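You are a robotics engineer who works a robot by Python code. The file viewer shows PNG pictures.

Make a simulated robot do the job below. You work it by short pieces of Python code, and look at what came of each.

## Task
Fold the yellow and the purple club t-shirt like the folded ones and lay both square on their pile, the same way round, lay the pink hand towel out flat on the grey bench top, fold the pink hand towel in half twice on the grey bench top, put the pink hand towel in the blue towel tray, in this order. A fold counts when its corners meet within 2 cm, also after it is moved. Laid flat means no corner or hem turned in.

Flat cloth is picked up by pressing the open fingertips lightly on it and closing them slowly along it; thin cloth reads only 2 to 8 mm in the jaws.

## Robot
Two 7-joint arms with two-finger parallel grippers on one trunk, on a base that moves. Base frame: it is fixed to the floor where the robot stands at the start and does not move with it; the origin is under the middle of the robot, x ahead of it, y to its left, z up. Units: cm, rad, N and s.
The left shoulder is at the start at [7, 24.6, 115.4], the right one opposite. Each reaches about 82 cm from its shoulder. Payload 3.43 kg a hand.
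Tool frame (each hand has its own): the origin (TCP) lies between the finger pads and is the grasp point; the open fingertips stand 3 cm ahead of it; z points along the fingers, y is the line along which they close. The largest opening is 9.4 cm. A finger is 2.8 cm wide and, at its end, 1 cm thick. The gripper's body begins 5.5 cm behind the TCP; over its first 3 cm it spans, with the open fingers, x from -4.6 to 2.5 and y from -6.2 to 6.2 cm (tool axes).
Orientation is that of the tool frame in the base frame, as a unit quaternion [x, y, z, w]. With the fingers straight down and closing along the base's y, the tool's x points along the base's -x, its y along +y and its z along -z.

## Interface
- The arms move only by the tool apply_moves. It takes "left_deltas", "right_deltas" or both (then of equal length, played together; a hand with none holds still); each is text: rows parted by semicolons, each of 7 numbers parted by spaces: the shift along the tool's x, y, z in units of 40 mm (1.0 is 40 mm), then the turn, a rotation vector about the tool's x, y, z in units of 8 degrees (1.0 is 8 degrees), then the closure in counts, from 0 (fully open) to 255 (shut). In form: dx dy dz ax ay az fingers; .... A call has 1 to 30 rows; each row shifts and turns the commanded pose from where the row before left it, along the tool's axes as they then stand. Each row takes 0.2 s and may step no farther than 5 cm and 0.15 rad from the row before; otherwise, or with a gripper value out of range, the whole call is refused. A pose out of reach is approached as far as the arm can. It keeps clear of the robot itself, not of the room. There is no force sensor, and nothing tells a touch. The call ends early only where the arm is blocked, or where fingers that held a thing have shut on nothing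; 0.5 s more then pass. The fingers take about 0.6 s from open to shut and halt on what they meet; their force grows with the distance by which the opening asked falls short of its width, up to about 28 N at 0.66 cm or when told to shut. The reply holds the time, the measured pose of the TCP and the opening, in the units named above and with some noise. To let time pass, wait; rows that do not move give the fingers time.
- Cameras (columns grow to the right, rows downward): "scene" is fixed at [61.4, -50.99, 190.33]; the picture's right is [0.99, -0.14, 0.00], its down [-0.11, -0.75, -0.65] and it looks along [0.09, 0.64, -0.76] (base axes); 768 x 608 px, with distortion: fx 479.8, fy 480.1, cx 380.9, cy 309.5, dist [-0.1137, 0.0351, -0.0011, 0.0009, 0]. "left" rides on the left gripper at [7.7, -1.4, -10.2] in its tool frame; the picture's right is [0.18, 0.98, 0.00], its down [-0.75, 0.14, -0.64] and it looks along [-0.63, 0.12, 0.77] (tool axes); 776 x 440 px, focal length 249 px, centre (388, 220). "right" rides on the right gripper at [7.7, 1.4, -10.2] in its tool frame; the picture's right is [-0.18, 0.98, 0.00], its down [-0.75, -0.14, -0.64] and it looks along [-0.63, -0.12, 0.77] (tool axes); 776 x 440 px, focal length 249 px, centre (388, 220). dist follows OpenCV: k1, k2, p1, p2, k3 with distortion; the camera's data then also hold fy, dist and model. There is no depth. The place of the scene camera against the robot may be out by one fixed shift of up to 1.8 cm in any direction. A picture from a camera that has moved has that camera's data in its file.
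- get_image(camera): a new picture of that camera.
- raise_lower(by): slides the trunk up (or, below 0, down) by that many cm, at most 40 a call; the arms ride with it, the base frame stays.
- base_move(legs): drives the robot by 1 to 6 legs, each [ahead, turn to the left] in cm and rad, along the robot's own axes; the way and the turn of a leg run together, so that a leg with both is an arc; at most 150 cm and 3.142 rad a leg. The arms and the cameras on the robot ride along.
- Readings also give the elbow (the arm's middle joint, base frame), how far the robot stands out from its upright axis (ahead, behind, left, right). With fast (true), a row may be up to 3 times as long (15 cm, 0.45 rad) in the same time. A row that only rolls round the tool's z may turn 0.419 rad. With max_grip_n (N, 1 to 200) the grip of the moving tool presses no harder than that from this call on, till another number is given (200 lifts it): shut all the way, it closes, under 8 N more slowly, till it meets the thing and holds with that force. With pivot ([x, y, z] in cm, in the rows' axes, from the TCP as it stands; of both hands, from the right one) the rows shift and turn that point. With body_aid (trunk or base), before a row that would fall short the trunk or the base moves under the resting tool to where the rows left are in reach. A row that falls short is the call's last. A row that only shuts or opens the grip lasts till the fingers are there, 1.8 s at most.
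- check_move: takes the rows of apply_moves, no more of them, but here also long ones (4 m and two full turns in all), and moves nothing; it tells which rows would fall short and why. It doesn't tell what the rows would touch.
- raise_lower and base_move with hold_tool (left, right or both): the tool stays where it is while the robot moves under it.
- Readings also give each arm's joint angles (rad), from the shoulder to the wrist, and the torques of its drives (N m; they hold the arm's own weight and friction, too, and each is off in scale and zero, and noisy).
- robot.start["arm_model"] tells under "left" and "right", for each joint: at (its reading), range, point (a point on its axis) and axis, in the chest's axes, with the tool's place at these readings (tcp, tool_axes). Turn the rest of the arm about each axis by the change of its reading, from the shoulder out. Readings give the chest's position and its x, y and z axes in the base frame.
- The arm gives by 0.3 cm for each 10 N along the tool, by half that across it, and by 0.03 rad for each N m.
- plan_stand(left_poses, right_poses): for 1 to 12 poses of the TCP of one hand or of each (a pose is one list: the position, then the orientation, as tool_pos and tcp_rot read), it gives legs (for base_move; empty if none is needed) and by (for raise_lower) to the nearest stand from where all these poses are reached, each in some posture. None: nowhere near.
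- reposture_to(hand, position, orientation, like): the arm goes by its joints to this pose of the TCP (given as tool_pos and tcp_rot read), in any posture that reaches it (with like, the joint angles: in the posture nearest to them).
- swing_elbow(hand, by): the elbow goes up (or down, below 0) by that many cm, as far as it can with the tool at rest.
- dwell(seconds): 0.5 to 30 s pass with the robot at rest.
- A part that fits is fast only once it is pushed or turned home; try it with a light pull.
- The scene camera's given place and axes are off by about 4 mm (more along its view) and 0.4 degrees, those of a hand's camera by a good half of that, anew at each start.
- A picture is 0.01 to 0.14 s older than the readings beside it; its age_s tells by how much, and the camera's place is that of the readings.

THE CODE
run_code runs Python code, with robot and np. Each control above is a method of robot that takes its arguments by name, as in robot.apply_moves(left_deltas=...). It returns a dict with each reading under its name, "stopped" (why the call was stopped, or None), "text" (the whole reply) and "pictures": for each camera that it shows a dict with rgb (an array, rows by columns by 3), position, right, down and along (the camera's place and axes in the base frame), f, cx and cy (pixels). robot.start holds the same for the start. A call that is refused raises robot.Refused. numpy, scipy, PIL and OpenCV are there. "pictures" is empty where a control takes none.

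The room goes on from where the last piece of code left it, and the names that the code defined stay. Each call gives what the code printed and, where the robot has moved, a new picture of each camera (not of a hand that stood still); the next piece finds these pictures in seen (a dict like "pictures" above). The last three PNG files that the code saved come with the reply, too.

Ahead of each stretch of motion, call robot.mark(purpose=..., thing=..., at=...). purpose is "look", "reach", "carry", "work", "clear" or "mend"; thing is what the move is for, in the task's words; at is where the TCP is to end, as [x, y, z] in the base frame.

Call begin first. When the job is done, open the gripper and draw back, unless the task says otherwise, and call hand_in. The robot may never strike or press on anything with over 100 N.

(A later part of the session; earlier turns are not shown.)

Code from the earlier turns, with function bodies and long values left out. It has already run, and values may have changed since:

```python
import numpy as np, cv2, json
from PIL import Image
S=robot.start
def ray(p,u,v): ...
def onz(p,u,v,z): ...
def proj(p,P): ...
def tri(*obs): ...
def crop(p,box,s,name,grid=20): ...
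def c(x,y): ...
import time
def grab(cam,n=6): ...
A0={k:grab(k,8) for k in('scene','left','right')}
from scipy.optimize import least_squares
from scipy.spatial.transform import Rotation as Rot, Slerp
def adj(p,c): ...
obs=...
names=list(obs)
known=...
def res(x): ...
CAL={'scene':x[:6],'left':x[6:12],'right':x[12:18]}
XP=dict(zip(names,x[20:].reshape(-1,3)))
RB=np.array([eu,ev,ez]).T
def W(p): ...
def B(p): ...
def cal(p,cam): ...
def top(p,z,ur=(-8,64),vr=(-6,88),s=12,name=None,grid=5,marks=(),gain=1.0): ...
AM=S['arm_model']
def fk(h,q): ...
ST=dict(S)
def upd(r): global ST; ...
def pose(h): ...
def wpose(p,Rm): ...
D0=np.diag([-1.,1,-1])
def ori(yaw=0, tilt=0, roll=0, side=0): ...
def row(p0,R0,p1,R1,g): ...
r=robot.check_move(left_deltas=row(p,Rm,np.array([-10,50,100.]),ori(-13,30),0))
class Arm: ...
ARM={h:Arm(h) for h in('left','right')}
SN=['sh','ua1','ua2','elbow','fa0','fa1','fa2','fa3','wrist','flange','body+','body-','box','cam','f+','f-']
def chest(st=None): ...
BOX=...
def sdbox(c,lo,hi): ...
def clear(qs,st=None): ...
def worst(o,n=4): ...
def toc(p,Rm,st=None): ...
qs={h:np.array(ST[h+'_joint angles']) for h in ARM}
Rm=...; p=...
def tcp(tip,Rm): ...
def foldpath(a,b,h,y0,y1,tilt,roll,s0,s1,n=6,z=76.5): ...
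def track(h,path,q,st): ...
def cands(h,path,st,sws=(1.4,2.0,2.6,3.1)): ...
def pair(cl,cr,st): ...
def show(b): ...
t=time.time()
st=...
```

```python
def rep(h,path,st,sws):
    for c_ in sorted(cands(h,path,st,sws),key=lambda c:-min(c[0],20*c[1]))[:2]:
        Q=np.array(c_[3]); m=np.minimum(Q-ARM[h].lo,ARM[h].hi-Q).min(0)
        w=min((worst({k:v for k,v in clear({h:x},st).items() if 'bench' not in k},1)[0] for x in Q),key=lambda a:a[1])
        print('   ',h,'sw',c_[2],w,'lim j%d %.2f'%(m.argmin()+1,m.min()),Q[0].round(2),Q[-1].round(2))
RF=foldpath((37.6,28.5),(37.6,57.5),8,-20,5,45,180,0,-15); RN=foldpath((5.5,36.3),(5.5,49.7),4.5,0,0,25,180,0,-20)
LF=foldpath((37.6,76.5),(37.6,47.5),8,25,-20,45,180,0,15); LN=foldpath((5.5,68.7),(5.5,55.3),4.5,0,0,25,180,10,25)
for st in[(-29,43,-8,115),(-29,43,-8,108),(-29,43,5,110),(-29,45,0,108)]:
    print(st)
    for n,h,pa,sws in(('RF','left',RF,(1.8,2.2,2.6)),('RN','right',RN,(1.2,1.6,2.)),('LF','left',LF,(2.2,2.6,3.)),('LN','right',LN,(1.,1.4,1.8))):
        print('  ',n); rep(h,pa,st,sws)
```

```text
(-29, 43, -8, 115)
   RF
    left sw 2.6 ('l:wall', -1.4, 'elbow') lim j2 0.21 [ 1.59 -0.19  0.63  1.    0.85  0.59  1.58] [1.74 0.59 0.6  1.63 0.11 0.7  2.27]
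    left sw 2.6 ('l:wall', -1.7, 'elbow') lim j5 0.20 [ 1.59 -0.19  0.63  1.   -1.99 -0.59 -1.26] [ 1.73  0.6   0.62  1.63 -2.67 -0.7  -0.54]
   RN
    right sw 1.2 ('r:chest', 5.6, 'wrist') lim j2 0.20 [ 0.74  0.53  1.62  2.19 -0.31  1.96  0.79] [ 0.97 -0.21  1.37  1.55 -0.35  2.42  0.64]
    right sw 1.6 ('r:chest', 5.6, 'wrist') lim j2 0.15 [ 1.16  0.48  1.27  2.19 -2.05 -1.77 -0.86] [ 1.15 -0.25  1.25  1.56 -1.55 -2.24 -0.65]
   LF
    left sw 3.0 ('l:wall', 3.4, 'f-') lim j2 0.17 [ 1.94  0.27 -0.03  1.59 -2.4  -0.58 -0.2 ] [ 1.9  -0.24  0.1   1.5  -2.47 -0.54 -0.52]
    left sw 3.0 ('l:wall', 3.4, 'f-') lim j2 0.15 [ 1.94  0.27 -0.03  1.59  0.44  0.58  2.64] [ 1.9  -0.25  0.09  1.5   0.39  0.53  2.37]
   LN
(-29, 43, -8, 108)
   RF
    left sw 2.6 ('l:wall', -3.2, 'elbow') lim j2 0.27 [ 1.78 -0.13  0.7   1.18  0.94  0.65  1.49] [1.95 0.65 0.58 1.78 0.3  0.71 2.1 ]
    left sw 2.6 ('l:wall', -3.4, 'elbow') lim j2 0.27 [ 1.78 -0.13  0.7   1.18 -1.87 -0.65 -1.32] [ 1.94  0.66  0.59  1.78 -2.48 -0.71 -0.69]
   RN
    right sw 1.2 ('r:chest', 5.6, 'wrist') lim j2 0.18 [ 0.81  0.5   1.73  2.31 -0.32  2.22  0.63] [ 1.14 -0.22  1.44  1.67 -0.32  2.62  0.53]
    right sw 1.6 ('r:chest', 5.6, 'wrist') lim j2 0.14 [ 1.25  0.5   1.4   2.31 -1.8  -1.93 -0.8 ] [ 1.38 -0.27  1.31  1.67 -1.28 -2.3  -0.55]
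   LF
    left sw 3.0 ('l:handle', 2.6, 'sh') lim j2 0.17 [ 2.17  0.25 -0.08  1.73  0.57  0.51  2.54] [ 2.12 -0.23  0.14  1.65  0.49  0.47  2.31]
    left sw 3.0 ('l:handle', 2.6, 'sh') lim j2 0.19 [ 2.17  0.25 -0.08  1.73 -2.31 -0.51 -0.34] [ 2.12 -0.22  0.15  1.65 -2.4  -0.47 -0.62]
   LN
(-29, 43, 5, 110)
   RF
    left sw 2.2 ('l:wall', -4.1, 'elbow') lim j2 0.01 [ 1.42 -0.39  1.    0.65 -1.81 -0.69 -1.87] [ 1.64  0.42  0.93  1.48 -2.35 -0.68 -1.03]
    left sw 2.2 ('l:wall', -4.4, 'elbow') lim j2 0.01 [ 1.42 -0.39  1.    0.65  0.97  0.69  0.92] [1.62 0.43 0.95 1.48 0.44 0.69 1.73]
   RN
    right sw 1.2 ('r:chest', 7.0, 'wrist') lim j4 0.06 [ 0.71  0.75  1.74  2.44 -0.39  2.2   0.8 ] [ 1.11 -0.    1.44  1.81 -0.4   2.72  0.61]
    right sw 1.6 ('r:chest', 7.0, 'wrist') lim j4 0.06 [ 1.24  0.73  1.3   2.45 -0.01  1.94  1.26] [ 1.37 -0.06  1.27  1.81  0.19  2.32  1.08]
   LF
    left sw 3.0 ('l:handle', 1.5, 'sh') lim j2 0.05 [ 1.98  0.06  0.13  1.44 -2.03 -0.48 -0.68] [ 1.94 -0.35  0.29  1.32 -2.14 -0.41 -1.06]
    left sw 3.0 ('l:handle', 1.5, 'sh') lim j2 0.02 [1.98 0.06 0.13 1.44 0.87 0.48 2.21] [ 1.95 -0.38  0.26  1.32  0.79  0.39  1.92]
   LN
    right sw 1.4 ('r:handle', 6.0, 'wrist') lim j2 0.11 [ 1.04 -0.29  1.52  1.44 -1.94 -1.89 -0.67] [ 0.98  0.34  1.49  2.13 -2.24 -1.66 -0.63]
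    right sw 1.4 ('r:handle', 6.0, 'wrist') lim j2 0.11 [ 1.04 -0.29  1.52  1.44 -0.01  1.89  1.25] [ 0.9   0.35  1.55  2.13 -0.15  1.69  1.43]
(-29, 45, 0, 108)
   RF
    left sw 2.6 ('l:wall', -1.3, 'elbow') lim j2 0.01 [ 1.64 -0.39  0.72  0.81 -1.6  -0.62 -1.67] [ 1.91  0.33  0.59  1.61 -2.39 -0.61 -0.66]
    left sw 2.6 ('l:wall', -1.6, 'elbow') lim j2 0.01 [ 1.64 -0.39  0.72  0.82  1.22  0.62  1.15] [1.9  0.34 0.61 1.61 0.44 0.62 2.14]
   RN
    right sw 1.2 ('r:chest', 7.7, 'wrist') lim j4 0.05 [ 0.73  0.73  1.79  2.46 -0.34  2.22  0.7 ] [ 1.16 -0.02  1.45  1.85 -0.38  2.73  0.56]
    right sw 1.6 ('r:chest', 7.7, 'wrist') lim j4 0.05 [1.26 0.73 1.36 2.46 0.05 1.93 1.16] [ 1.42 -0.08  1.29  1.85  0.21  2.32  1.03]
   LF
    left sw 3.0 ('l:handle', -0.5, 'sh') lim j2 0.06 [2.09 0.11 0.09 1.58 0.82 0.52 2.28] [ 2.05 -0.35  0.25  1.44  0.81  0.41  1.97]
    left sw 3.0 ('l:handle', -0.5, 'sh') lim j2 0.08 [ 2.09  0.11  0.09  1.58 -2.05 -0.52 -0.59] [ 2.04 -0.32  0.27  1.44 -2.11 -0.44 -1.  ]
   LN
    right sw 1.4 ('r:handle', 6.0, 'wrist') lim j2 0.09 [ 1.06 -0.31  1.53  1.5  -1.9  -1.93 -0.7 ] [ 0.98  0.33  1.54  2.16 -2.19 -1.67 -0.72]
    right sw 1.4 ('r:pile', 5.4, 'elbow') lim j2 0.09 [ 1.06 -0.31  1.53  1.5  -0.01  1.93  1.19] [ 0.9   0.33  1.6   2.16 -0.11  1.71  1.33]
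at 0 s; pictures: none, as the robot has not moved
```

```python
def lin(a,b,Rm,n=2,z=76.5): return [(tcp(np.r_[np.array(a)*(1-t)+np.array(b)*t,z],Rm),Rm) for t in np.linspace(0,1,n+1)[:-1]]
sh=9
RF=lin((37.6,28.5),(37.6,28.5-sh),ori(-20,45,180))+foldpath((37.6,28.5-sh),(37.6,57.5-sh),8,-20,5,45,180,0,-15)
RN=lin((5.5,36.3),(5.5,36.3-sh),ori(0,25,180))+foldpath((5.5,36.3-sh),(5.5,49.7-sh),4.5,0,0,25,180,0,-20)
LF=foldpath((37.6,76.5-sh),(37.6,47.5-sh),8,20,-15,45,180,0,15); LN=foldpath((5.5,68.7-sh),(5.5,55.3-sh),4.5,0,0,25,180,10,25)
for st in[(-29,36,-5,112),(-29,37,0,112),(-30,38,-5,112)]:
    print(st)
    for n,h,pa,sws in(('RF','left',RF,(2.2,2.6)),('RN','right',RN,(1.2,1.6)),('LF','left',LF,(2.4,2.8)),('LN','right',LN,(1.,1.4,1.8))):
        print('  ',n); rep(h,pa,st,sws)
```

```text
(-29, 36, -5, 112)
   RF
    left sw 2.2 ('l:pile', 1.0, 'body+') lim j2 0.23 [ 1.56  0.12  0.95  1.26 -2.18 -0.75 -1.4 ] [ 1.6   0.65  0.94  1.63 -2.47 -0.81 -0.88]
    left sw 2.2 ('l:pile', 1.0, 'body+') lim j2 0.23 [1.56 0.12 0.95 1.26 0.57 0.76 1.35] [1.6  0.66 0.94 1.63 0.25 0.81 1.84]
   RN
    right sw 1.2 ('r:pile', 5.2, 'body+') lim j4 0.18 [ 0.81  0.31  1.6   2.11 -0.37  2.19  0.78] [ 1.06 -0.1   1.4   1.73 -0.36  2.55  0.62]
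    right sw 1.6 ('r:pile', 5.2, 'body+') lim j4 0.18 [1.2  0.28 1.33 2.11 0.03 1.94 1.2 ] [ 1.33 -0.16  1.23  1.73  0.17  2.22  1.02]
   LF
    left sw 2.8 ('l:shelf', 4.8, 'wrist') lim j2 0.13 [ 2.01  0.36  0.13  1.62 -2.35 -0.62 -0.49] [ 1.94 -0.27  0.23  1.44 -2.08 -0.57 -0.87]
    left sw 2.8 ('l:shelf', 4.8, 'wrist') lim j2 0.13 [2.01 0.36 0.13 1.62 0.48 0.62 2.34] [ 1.94 -0.27  0.23  1.44  0.77  0.57  1.98]
   LN
    right sw 1.0 ('r:chest', 5.5, 'elbow') lim j2 0.02 [ 0.7  -0.38  1.63  1.37 -2.27 -1.9  -0.98] [ 0.63  0.25  1.69  2.03 -2.39 -1.64 -1.04]
    right sw 1.0 ('r:chest', 5.5, 'elbow') lim j2 0.02 [ 0.7  -0.38  1.63  1.37 -0.35  1.9   0.94] [ 0.52  0.23  1.78  2.03 -0.3   1.67  1.01]
(-29, 37, 0, 112)
   RF
    left sw 2.2 ('l:pile', 1.0, 'body+') lim j2 0.02 [ 1.51 -0.04  0.98  1.09 -2.1  -0.71 -1.54] [ 1.59  0.48  0.94  1.52 -2.42 -0.77 -0.92]
    left sw 2.2 ('l:pile', 1.0, 'body+') lim j2 0.02 [ 1.51 -0.04  0.98  1.09  0.68  0.71  1.23] [1.59 0.48 0.94 1.52 0.33 0.77 1.82]
   RN
    right sw 1.2 ('r:pile', 5.2, 'body+') lim j4 0.09 [ 0.79  0.43  1.62  2.2  -0.4   2.21  0.81] [ 1.06  0.02  1.41  1.83 -0.4   2.62  0.63]
    right sw 1.6 ('r:pile', 5.2, 'body+') lim j4 0.09 [1.2  0.39 1.32 2.2  0.01 1.96 1.25] [ 1.33 -0.05  1.23  1.83  0.15  2.26  1.06]
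   LF
    left sw 2.8 ('l:shelf', 4.8, 'wrist') lim j2 0.08 [ 1.95  0.26  0.23  1.53 -2.23 -0.61 -0.61] [ 1.88 -0.32  0.31  1.3  -1.95 -0.57 -1.08]
    left sw 2.8 ('l:shelf', 4.8, 'wrist') lim j2 0.07 [1.95 0.26 0.23 1.53 0.6  0.61 2.21] [ 1.88 -0.34  0.3   1.3   0.91  0.56  1.78]
   LN
    right sw 1.0 ('r:pile', 6.5, 'elbow') lim j2 0.13 [ 0.71 -0.27  1.67  1.48 -2.24 -1.98 -0.89] [ 0.63  0.37  1.71  2.12 -2.41 -1.65 -0.97]
    right sw 1.0 ('r:pile', 6.5, 'elbow') lim j2 0.13 [ 0.71 -0.27  1.67  1.48 -0.4   1.98  0.95] [ 0.48  0.34  1.82  2.12 -0.34  1.69  1.04]
(-30, 38, -5, 112)
   RF
    left sw 2.2 ('l:pile', 1.0, 'body+') lim j2 0.13 [ 1.53  0.05  0.97  1.14 -2.12 -0.74 -1.47] [ 1.6   0.58  0.93  1.57 -2.43 -0.8  -0.87]
    left sw 2.2 ('l:pile', 1.0, 'body+') lim j2 0.13 [1.53 0.05 0.97 1.14 0.64 0.74 1.29] [1.6  0.58 0.93 1.57 0.29 0.8  1.85]
   RN
    right sw 1.2 ('r:pile', 5.2, 'body+') lim j4 0.16 [ 0.8   0.39  1.64  2.14 -0.34  2.14  0.76] [ 1.06 -0.02  1.41  1.78 -0.36  2.53  0.6 ]
    right sw 1.6 ('r:pile', 5.2, 'body+') lim j4 0.16 [1.2  0.35 1.34 2.14 0.04 1.9  1.18] [ 1.34 -0.09  1.23  1.78  0.16  2.21  1.01]
   LF
    left sw 2.8 ('l:shelf', 4.8, 'wrist') lim j2 0.12 [ 1.99  0.32  0.17  1.58 -2.26 -0.63 -0.54] [ 1.9  -0.28  0.26  1.35 -1.97 -0.57 -1.01]
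    left sw 2.8 ('l:shelf', 4.8, 'wrist') lim j2 0.12 [1.99 0.32 0.17 1.58 0.56 0.63 2.28] [ 1.9  -0.28  0.26  1.35  0.89  0.57  1.85]
   LN
    right sw 1.0 ('r:chest', 6.2, 'elbow') lim j2 0.09 [ 0.71 -0.31  1.65  1.44 -2.26 -1.92 -0.99] [ 0.63  0.32  1.73  2.07 -2.38 -1.6  -1.09]
    right sw 1.0 ('r:chest', 6.2, 'elbow') lim j2 0.09 [ 0.71 -0.31  1.65  1.44 -0.35  1.92  0.92] [ 0.49  0.29  1.83  2.07 -0.27  1.64  0.97]
at 0 s; pictures: none, as the robot has not moved
```

```python
STF=(-29.5,37.5,-3,111.4)
preL=(tcp([33,29.5,84],ori(-22,42,180)),ori(-22,42,180)); preR=(tcp([3,35,84],ori(0,22,180)),ori(0,22,180))
qs={h:np.array(ST[h+'_joint angles']) for h in ARM}
tq={}
for h,pp,sw in(('left',preL,2.25),('right',preR,1.4)):
    ss=ARM[h].sols(*toc(*pp,STF),sw); tq[h]=ss
    for q in ss:
        print(h,q.round(2))
        c0,Rc=chest(); a=ARM[h].fk(qs[h])[0]; b=ARM[h].fk(q)[0]
        for t in np.linspace(0,1,6):
            x=qs[h]*(1-t)+q*t; p=ARM[h].fk(x)[0]; d=dict(qs); d[h]=x
            print('   ',(c0+Rc@p).round(0),round(np.linalg.norm(np.cross(p-a,b-a))/np.linalg.norm(b-a)),worst(clear(d),2))
```

```text
left [1.78 0.16 1.   1.5  0.76 0.86 1.21]
    [ -4.  61. 136.] 0 [('arms', 13.3, 'elbow/cam'), ('l:frame', 13.3, 'body+')]
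    [  8.  49. 120.] 10 [('arms', 13.9, 'elbow/body+'), ('l:chest', 15.5, 'elbow')]
    [ 13.  36. 106.] 13 [('l:shelf', 12.5, 'body-'), ('arms', 14.5, 'elbow/f+')]
    [11. 26. 95.] 10 [('l:shelf', 14.7, 'body-'), ('arms', 16.3, 'elbow/f+')]
    [ 7. 19. 90.] 5 [('l:pile', 12.1, 'body+'), ('l:bench', 15.1, 'body+')]
    [ 3. 16. 90.] 0 [('l:pile', 13.6, 'body-'), ('l:bench', 16.3, 'body-')]
left [ 1.78  0.16  1.    1.5  -1.92 -0.86 -1.48]
    [ -4.  61. 136.] 0 [('arms', 13.3, 'elbow/cam'), ('l:frame', 13.3, 'body+')]
    [  1.  61. 121.] 11 [('arms', 13.9, 'elbow/body+'), ('l:chest', 15.5, 'elbow')]
    [  4.  58. 107.] 19 [('arms', 14.5, 'elbow/f+'), ('l:chest', 16.2, 'elbow')]
    [ 7. 50. 96.] 22 [('arms', 16.3, 'elbow/f+'), ('l:chest', 17.1, 'elbow')]
    [ 7. 35. 88.] 16 [('l:pile', 12.9, 'body+'), ('l:bench', 14.0, 'body+')]
    [ 3. 16. 90.] 0 [('l:pile', 13.6, 'body-'), ('l:bench', 16.3, 'body-')]
right [ 1.08  0.41  1.64  2.34 -0.12  2.36  0.84]
    [-21.  25. 135.] 0 [('arms', 13.3, 'elbow/cam'), ('l:frame', 13.3, 'body+')]
    [-16.  21. 123.] 7 [('l:frame', 13.3, 'body+'), ('l:wall', 15.2, 'body+')]
    [-15.  20. 111.] 10 [('l:frame', 13.3, 'body+'), ('l:wall', 15.2, 'body+')]
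    [-16.  20. 101.] 10 [('l:frame', 13.3, 'body+'), ('l:wall', 15.2, 'body+')]
    [-20.  23.  94.] 6 [('l:frame', 13.3, 'body+'), ('r:chest', 14.0, 'wrist')]
    [-25.  26.  91.] 0 [('r:chest', 6.9, 'wrist'), ('l:frame', 13.3, 'body+')]
right [ 1.08  0.41  1.64  2.34 -1.49 -2.36 -0.53]
    [-21.  25. 135.] 0 [('arms', 13.3, 'elbow/cam'), ('l:frame', 13.3, 'body+')]
    [  0.  24. 130.] 22 [('l:frame', 13.3, 'body+'), ('l:wall', 15.2, 'body+')]
    [  0.  38. 128.] 26 [('l:frame', 13.3, 'body+'), ('l:wall', 15.2, 'body+')]
    [-20.  46. 115.] 21 [('l:frame', 13.3, 'body+'), ('l:wall', 15.2, 'body+')]
    [-32.  36.  96.] 13 [('r:chest', 9.5, 'f+'), ('l:frame', 13.3, 'body+')]
    [-25.  26.  91.] 0 [('r:chest', 6.9, 'wrist'), ('l:frame', 13.3, 'body+')]
at 0 s; pictures: none, as the robot has not moved
```

```python
def qnow(): return {h:np.array(ST[h+'_joint angles']) for h in ARM}
def status():
    c0,Rc=chest(); print('t',ST['time'],'stopped',ST['stopped'],'chest',c0.round(1),round(np.degrees(np.arctan2(Rc[1,0],Rc[0,0])),1))
    for h in ARM:
        p,Rm=pose(h); q=np.array(ST[h+'_joint angles'])
        print(' ',h,'tip',(p+3*Rm[:,2]).round(2),'z',Rm[:,2].round(2),'grip',ST[h+'_grip_width'],'q',q.round(2),'sw',round(ARM[h].swivel(ARM[h].fk(q)[2]),2),'elb',B(ST[h+'_elbow']).round(0))
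    print('  ',worst(clear(qnow()),5))
def qpose(h,q):
    c0,Rc=chest(); p,Rm,_,_=ARM[h].fk(q); return c0+Rc@p,Rc@Rm
def repost(h,p,Rm,q):
    w=wpose(p,Rm); return upd(robot.reposture_to(hand=h,position=w[:3],orientation=w[3:],like=[float(x) for x in q]))
def mark(purpose,thing,p): robot.mark(purpose=purpose,thing=thing,at=[float(x) for x in W(p).round(1)])
for st in[(-55.7,33.8,8.1,115.4),(-42,35.7,8.1,115.4),(-29.5,37.5,8.1,115.4),(-29.5,37.5,-3,115.4)]:
    print(worst(clear({h:tq[h][0] for h in ARM},st),3))
mark('reach','yellow club t-shirt',[35,29,79])
r=repost('left',*qpose('left',tq['left'][0]),tq['left'][0]); print(r['text']); status()
```

```text
[('arms', 6.5, 'wrist/cam'), ('r:chest', 6.9, 'wrist'), ('l:handle', 10.2, 'elbow')]
[('arms', 6.5, 'wrist/cam'), ('r:chest', 6.9, 'wrist'), ('l:frame', 7.0, 'elbow')]
[('l:shelf', 2.3, 'cam'), ('l:frame', 5.9, 'elbow'), ('arms', 6.5, 'wrist/cam')]
[('l:shelf', 2.3, 'cam'), ('arms', 6.5, 'wrist/cam'), ('r:chest', 6.9, 'wrist')]
time: 4.3
left_tool_pos: [60.96, -4.08, 90.23]
left_tcp_rot: [0.921, -0.154, 0.352, 0.061]
left_grip_width: 9.39
left_joint angles: [1.775, 0.162, 1.005, 1.497, 0.766, 0.867, 1.199]
left_joint torques: [16.47, 1.92, 6.81, -3.23, -0.53, -0.37, 0.02]
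left_elbow: [35.7, 26.8, 119.8]
right_tool_pos: [35.81, -1.28, 135.22]
right_tcp_rot: [0.0, 1.0, 0.001, -0.003]
right_grip_width: 9.39
right_joint angles: [2.634, 0.227, 1.382, 1.278, 1.593, 2.487, -2.979]
right_joint torques: [8.73, 5.09, 3.97, -4.63, 0.08, 0.0, -0.03]
right_elbow: [21.5, -28.3, 140.4]
trunk travel left (down, up): [-73.4, 10.6]
robot x, y, heading: [0.42, 0.07, 0.006]
stands out: [66.0, 27.0, 34.0, 35.0]
chest position: [0.02, -0.02, 115.43]
chest axes: [[1.0, 0.0, -0.0002], [0.0, 1.0, 0.0002], [0.0002, -0.0002, 1.0]]
t 4.3 stopped None chest [-55.7  33.7 115.4] -12.9
  left tip [ 4.5  15.07 88.  ] z [ 0.56 -0.36 -0.74] grip 9.39 q [1.78 0.16 1.   1.5  0.77 0.87 1.2 ] sw 2.24 elb [-15.  52. 120.]
  right tip [-21.1   24.51 132.22] z [-0.01  0.   -1.  ] grip 9.39 q [ 2.63  0.23  1.38  1.28  1.59  2.49 -2.98] sw 2.65 elb [-41.   1. 140.]
   [('l:pile', 13.6, 'body-'), ('l:bench', 16.3, 'body-'), ('r:chest', 18.2, 'elbow'), ('l:handle', 18.8, 'ua1'), ('l:wall', 19.7, 'sh')]
at 4 s; pictures: scene, left
```

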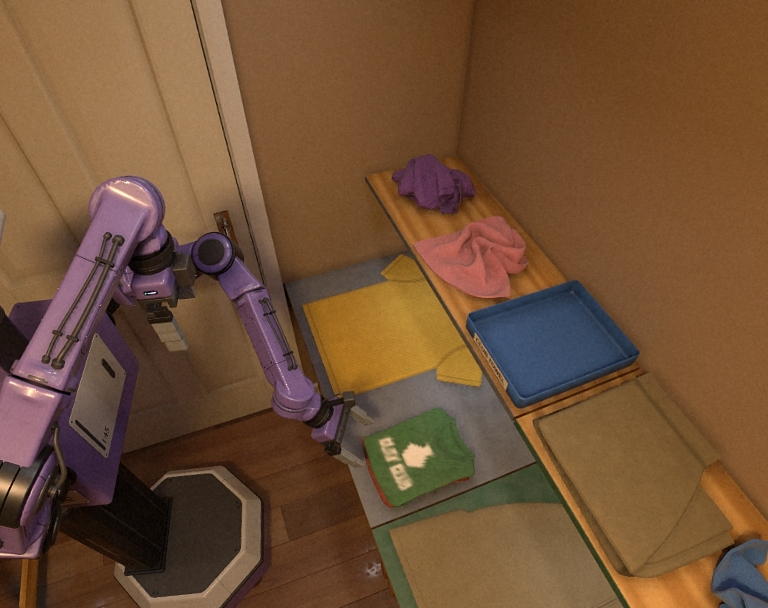

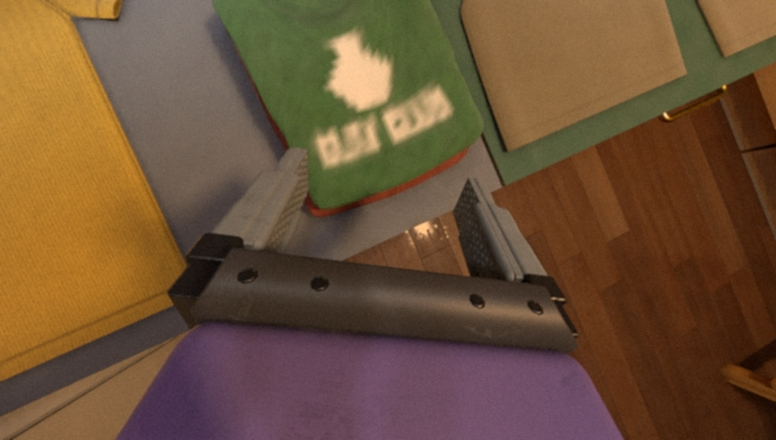

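```python
A1={k:grab(k,5) for k in('scene','left')}
crop(A1['left'],(0,0,260,330),4,'a.png',10)
crop(A1['left'],(260,60,560,240),4.5,'b.png',10)
crop(A1['scene'],(295,375,385,480),10,'c.png',10)
mark('reach','yellow club t-shirt',[5,36,79])
r=repost('right',*qpose('right',tq['right'][0]),tq['right'][0]); status()
```

```text
t 8.3 stopped None chest [-55.7  33.8 115.5] -12.9
  left tip [ 4.5  15.09 87.99] z [ 0.56 -0.36 -0.75] grip 9.39 q [1.78 0.16 1.   1.5  0.77 0.86 1.2 ] sw 2.24 elb [-15.  52. 120.]
  right tip [-24.04  25.67  88.05] z [ 0.37 -0.06 -0.93] grip 9.39 q [ 1.1   0.41  1.63  2.34 -0.1   2.35  0.86] sw 1.42 elb [-32.  -6. 103.]
   [('arms', 6.5, 'wrist/cam'), ('r:chest', 6.9, 'wrist'), ('l:pile', 13.6, 'body-'), ('l:bench', 16.3, 'body-'), ('l:handle', 18.8, 'ua1')]
at 8 s; pictures: scene, right, a.png, b.png, c.png
```

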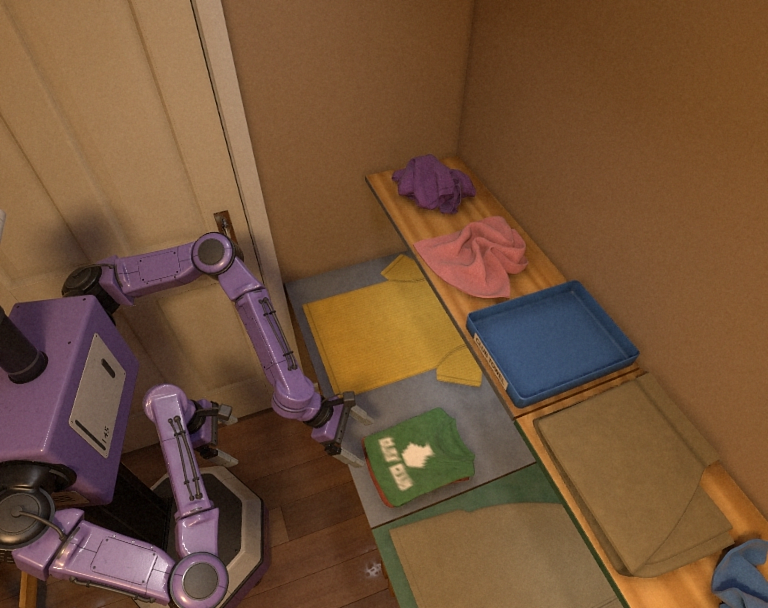

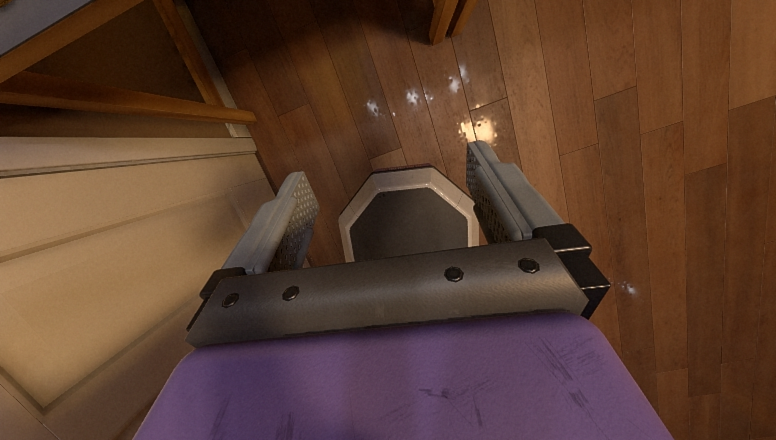

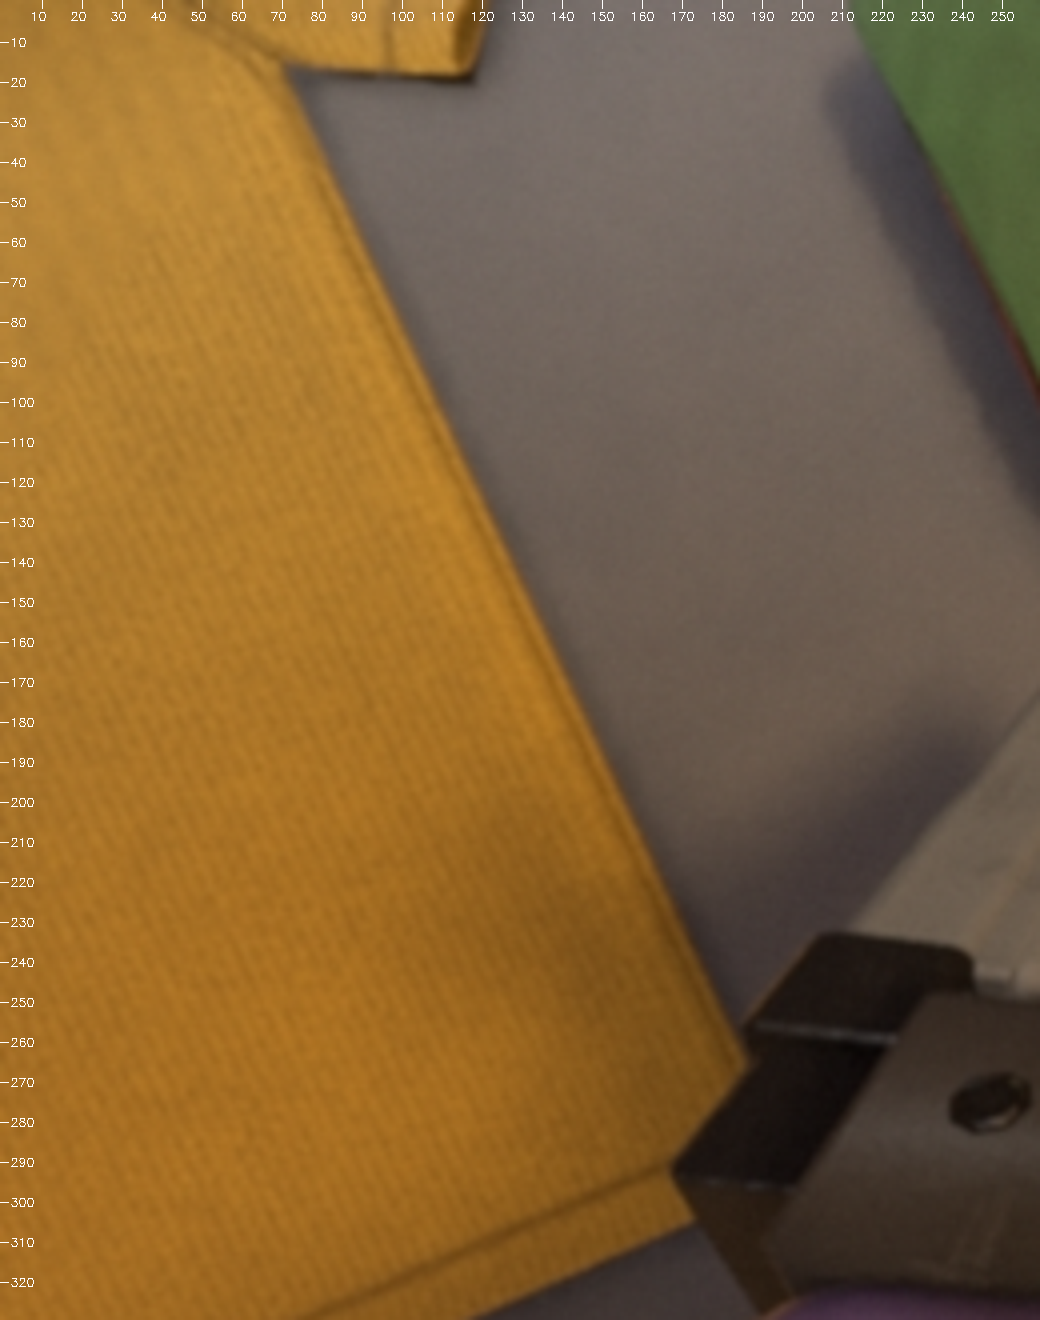

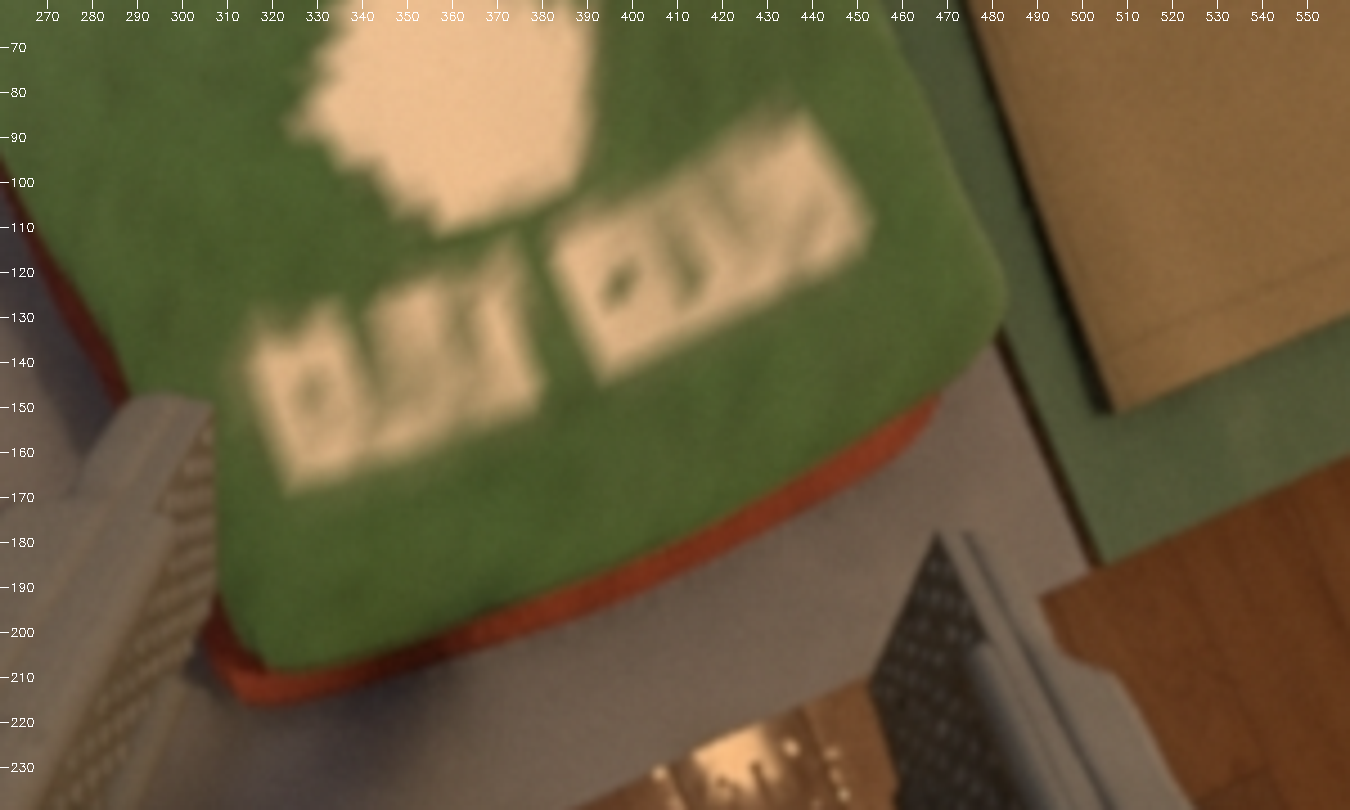

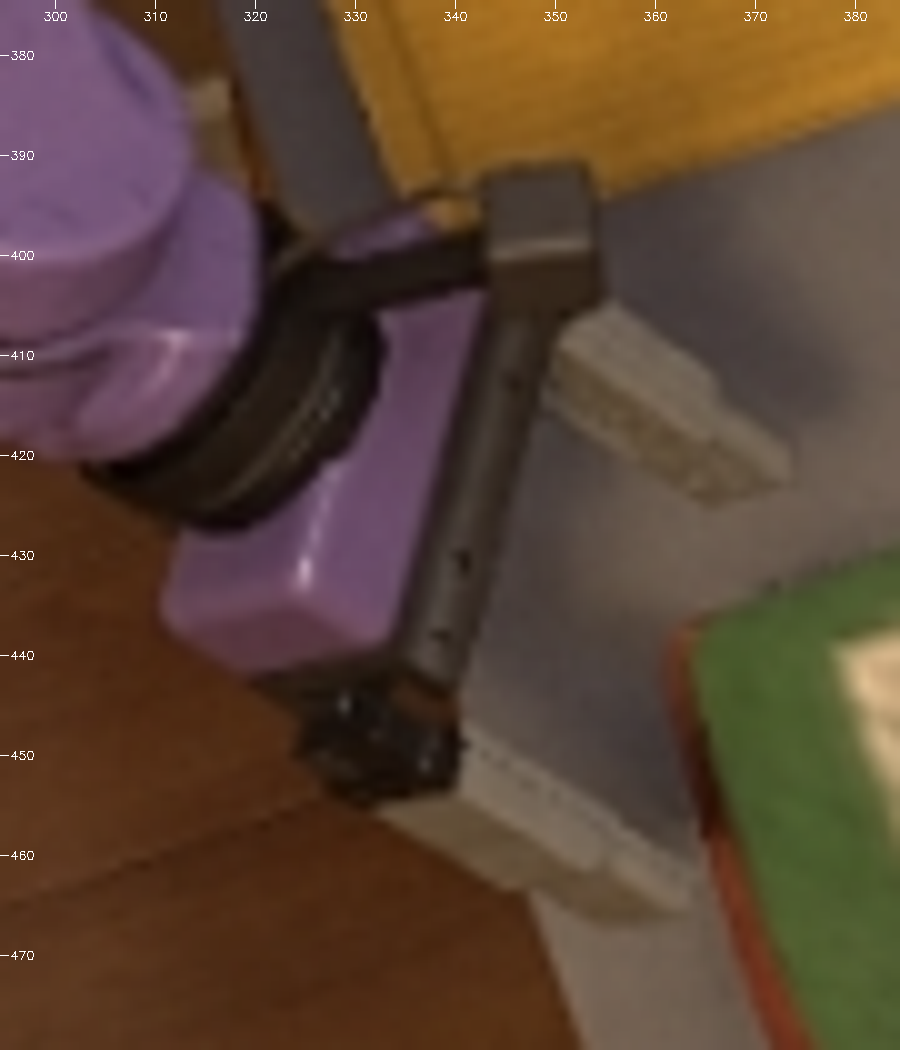

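```python
OBS=[]
for n in names:
    for k,o in zip(('scene','left','right'),obs[n][1:]):
        if o: OBS.append((n,k,A0[k],o,.5))
PL={n:obs[n][0] for n in names}
OBS+=[('bFR','left',A1['left'],(503,185.7),.7),('dot','left',A1['left'],(397.5,122.5),.7),('slRlow','left',A1['left'],(117.5,18.5),1.2),
      ('pitR','left',A1['left'],(71,16),1.5),('pitR','scene',A0['scene'],(436,367.5),.7),('pitR','left',A0['left'],(311.5,188.5),.7),
      ('tan','left',A1['left'],(507.5,151.5),.7),('tan','scene',A0['scene'],(388.3,529.5),.5),('tan','right',A0['right'],(342,179),.7)]
PL.update(pitR='c',tan=None)
KN=[(P,o,1.2) for P,o in known]
def bundle():
    global CAL,XP
    ns=list(PL); ci={'scene':0,'left':1,'right':2}
    X0=[tri(*[(cal(p,k),*o) for n2,k,p,o,s in OBS if n2==n])[0] for n in ns]
    def res(x):
        zb,zs,tc=x[18:21]; X=dict(zip(ns,x[21:].reshape(-1,3))); r=list(x[:3]/1.2)+list(x[3:6]/0.005)+[(tc-.4)/.2]
        for i in(1,2): r+=list(x[6*i:6*i+3]/.2)+list(x[6*i+3:6*i+6]/0.004)
        for n in ns:
            if PL[n]: r.append((X[n][2]-{'b':zb,'c':zb+tc,'s':zs}[PL[n]])/.07)
        for n,k,p,o,s in OBS: r+=list((proj(adj(p,x[6*ci[k]:6*ci[k]+6]),X[n])-o)/s)
        for P,o,s in KN: r+=list((proj(adj(A0['scene'],x[:6]),P)-o)/s)
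        return np.array(r)
    s=least_squares(res,np.r_[CAL['scene'],CAL['left'],CAL['right'],76,110,.4,np.ravel(X0)]); x=s.x
    print(x[:18].reshape(3,6).round(3),x[18:21].round(2),round(s.cost,1),np.sqrt(np.diag(np.linalg.inv(s.jac.T@s.jac)))[18:21].round(2))
    CAL={k:x[6*i:6*i+6] for k,i in ci.items()}; XP=dict(zip(ns,x[21:].reshape(-1,3)))
    print({n:B(P).round(1).tolist() for n,P in XP.items()})
bundle()
p,Rm=pose('left')
print([proj(cal(A1['scene'],'scene'),W(p+Rm@np.array([a,b,3]))).round(1) for a in(-1.4,1.4) for b in(-4.7,4.7)])
mark('reach','yellow club t-shirt',[33,29.5,86])
upd(robot.raise_lower(by=-4)); 
r=upd(robot.base_move(legs=[[0,np.radians(21.05)],[26.4,0],[0,np.radians(-11.1)]])); print(r['text']); status()
```

```text
[[-1.082e+00  8.230e-01  3.820e-01 -7.000e-03 -4.000e-03  1.000e-03]
 [ 1.240e-01 -1.240e-01 -9.200e-02  3.000e-03  1.000e-03  0.000e+00]
 [ 1.510e-01  9.500e-02 -9.100e-02 -4.000e-03  6.000e-03  3.000e-03]] [ 75.81 109.73   0.4 ] 12.3 [0.22 0.19 0.13]
{'hemL': [2.9, 70.7, 76.2], 'hemR': [2.9, 34.4, 76.2], 'slLlow': [30.6, 74.7, 76.2], 'slLup': [40.6, 80.8, 76.2], 'pitL': [32.0, 70.9, 76.2], 'slRup': [40.7, 24.4, 76.2], 'slRlow': [30.6, 30.6, 76.2], 'bFL': [0.0, 82.1, 75.8], 'bFR': [0.0, 0.1, 75.8], 'shFL': [29.1, 82.0, 109.7], 'shFR': [29.0, 0.1, 109.7], 'dot': [10.4, 9.9, 79.2], 'neckR': [29.2, 6.3, 78.9], 'neckL': [29.2, 16.9, 78.7], 'pitR': [32.1, 34.2, 76.2], 'tan': [3.5, -1.8, 76.3]}
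[array([365.3, 424.7]), array([356.3, 462.2]), array([373.9, 422.6]), array([365.3, 460.6])]
time: 13.6
left_tool_pos: [85.13, 15.5, 86.28]
left_tcp_rot: [0.931, -0.076, 0.355, 0.03]
left_grip_width: 9.39
left_joint angles: [1.772, 0.164, 1.011, 1.496, 0.763, 0.869, 1.194]
left_joint torques: [16.13, 1.69, 7.13, -3.66, -0.51, -0.25, 0.09]
left_elbow: [55.0, 41.8, 115.7]
right_tool_pos: [55.53, 13.66, 86.8]
right_tcp_rot: [0.975, 0.111, 0.191, -0.021]
right_grip_width: 9.39
right_joint angles: [1.094, 0.414, 1.628, 2.346, -0.108, 2.353, 0.85]
right_joint torques: [9.15, -1.19, 5.93, 2.98, -0.27, -0.19, -0.04]
right_elbow: [61.3, -18.5, 98.9]
trunk travel left (down, up): [-69.5, 14.5]
robot x, y, heading: [24.23, 9.06, 0.165]
stands out: [66.0, 27.0, 34.0, 40.0]
chest position: [24.36, 9.22, 111.45]
chest axes: [[0.9856, 0.1691, 0.0002], [-0.1691, 0.9856, 0.0004], [-0.0001, -0.0005, 1.0]]
t 13.6 stopped None chest [-29.9  37.3 111.4] -3.2
  left tip [32.59 29.05 84.04] z [ 0.62 -0.25 -0.75] grip 9.39 q [1.77 0.16 1.01 1.5  0.76 0.87 1.19] sw 2.23 elb [  7.  62. 116.]
  right tip [ 2.62 34.64 84.02] z [ 0.38 -0.   -0.93] grip 9.39 q [ 1.09  0.41  1.63  2.35 -0.11  2.35  0.85] sw 1.41 elb [-0.  2. 99.]
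   [('l:shelf', 6.2, 'cam'), ('arms', 6.6, 'wrist/cam'), ('r:chest', 6.8, 'wrist'), ('l:handle', 8.2, 'sh'), ('l:tray', 10.8, 'cam')]
at 14 s; pictures: scene, right, left
```

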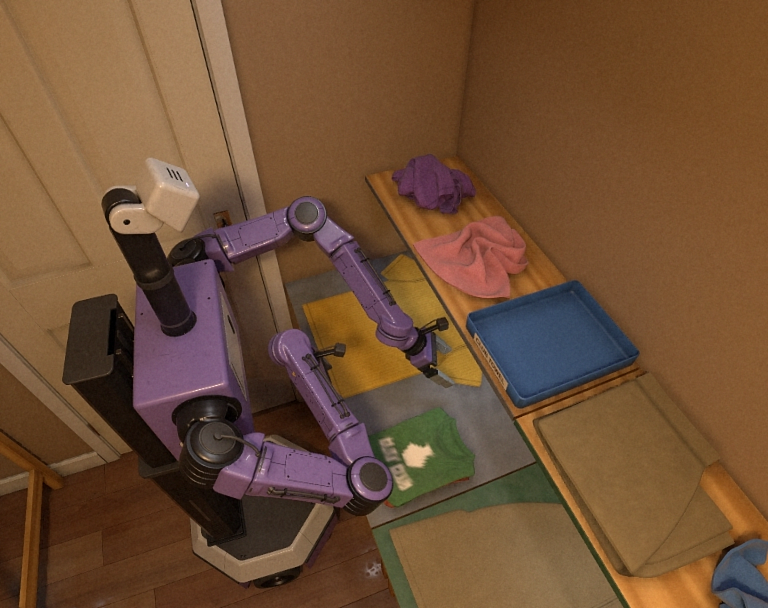

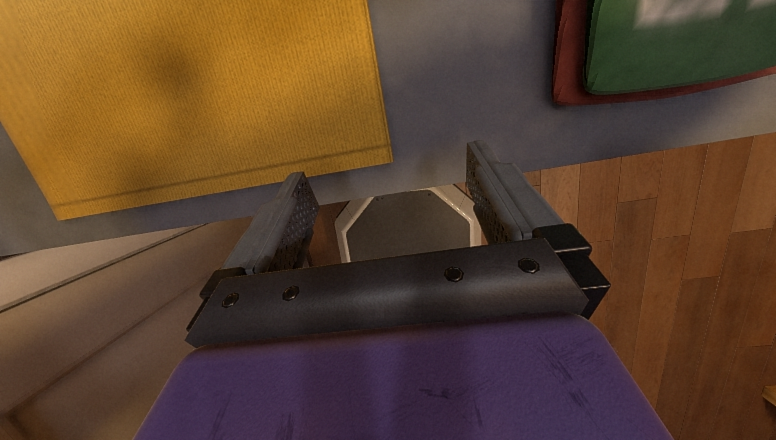

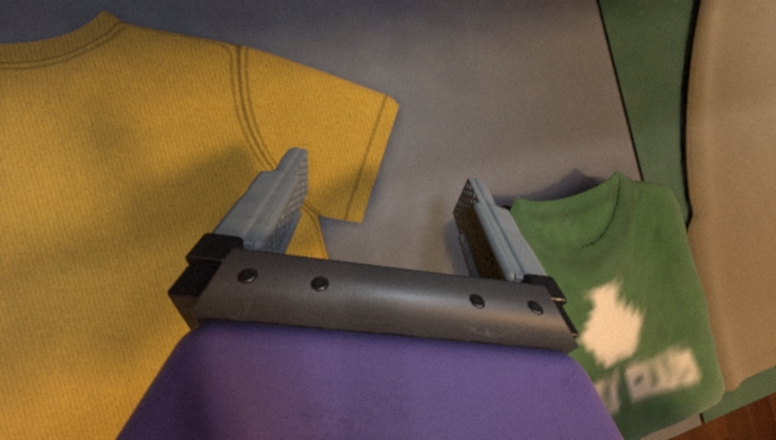

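```python
A2={k:grab(k,5) for k in('left','right')}
for n in('hemR','hemL'): print(n,proj(cal(A2['right'],'right'),XP[n]))
for n in('slRup','slRlow','pitR','neckL','neckR'): print(n,proj(cal(A2['left'],'left'),XP[n]))
crop(A2['left'],(280,70,430,250),6,'a.png',10)
crop(A2['left'],(480,140,740,300),5,'b.png',10)
a=top(cal(A2['left'],'left'),76.2,(20,58),(10,65),20,gain=1.3); b=top(cal(A2['right'],'right'),76.2,(-3,20),(10,65),20,gain=1.3)
Image.fromarray(np.vstack([a,b])).save('c.png')
```

```text
hemR [391.37220888 162.10535912]
hemL [ 55.79271414 220.89956471]
slRup [401.52513547 102.40097283]
slRlow [364.28085671 222.16740811]
pitR [320.59736671 215.85028783]
neckL [518.40630222 198.28692243]
neckR [619.95354999 171.56120389]
at 14 s; pictures: a.png, b.png, c.png
```

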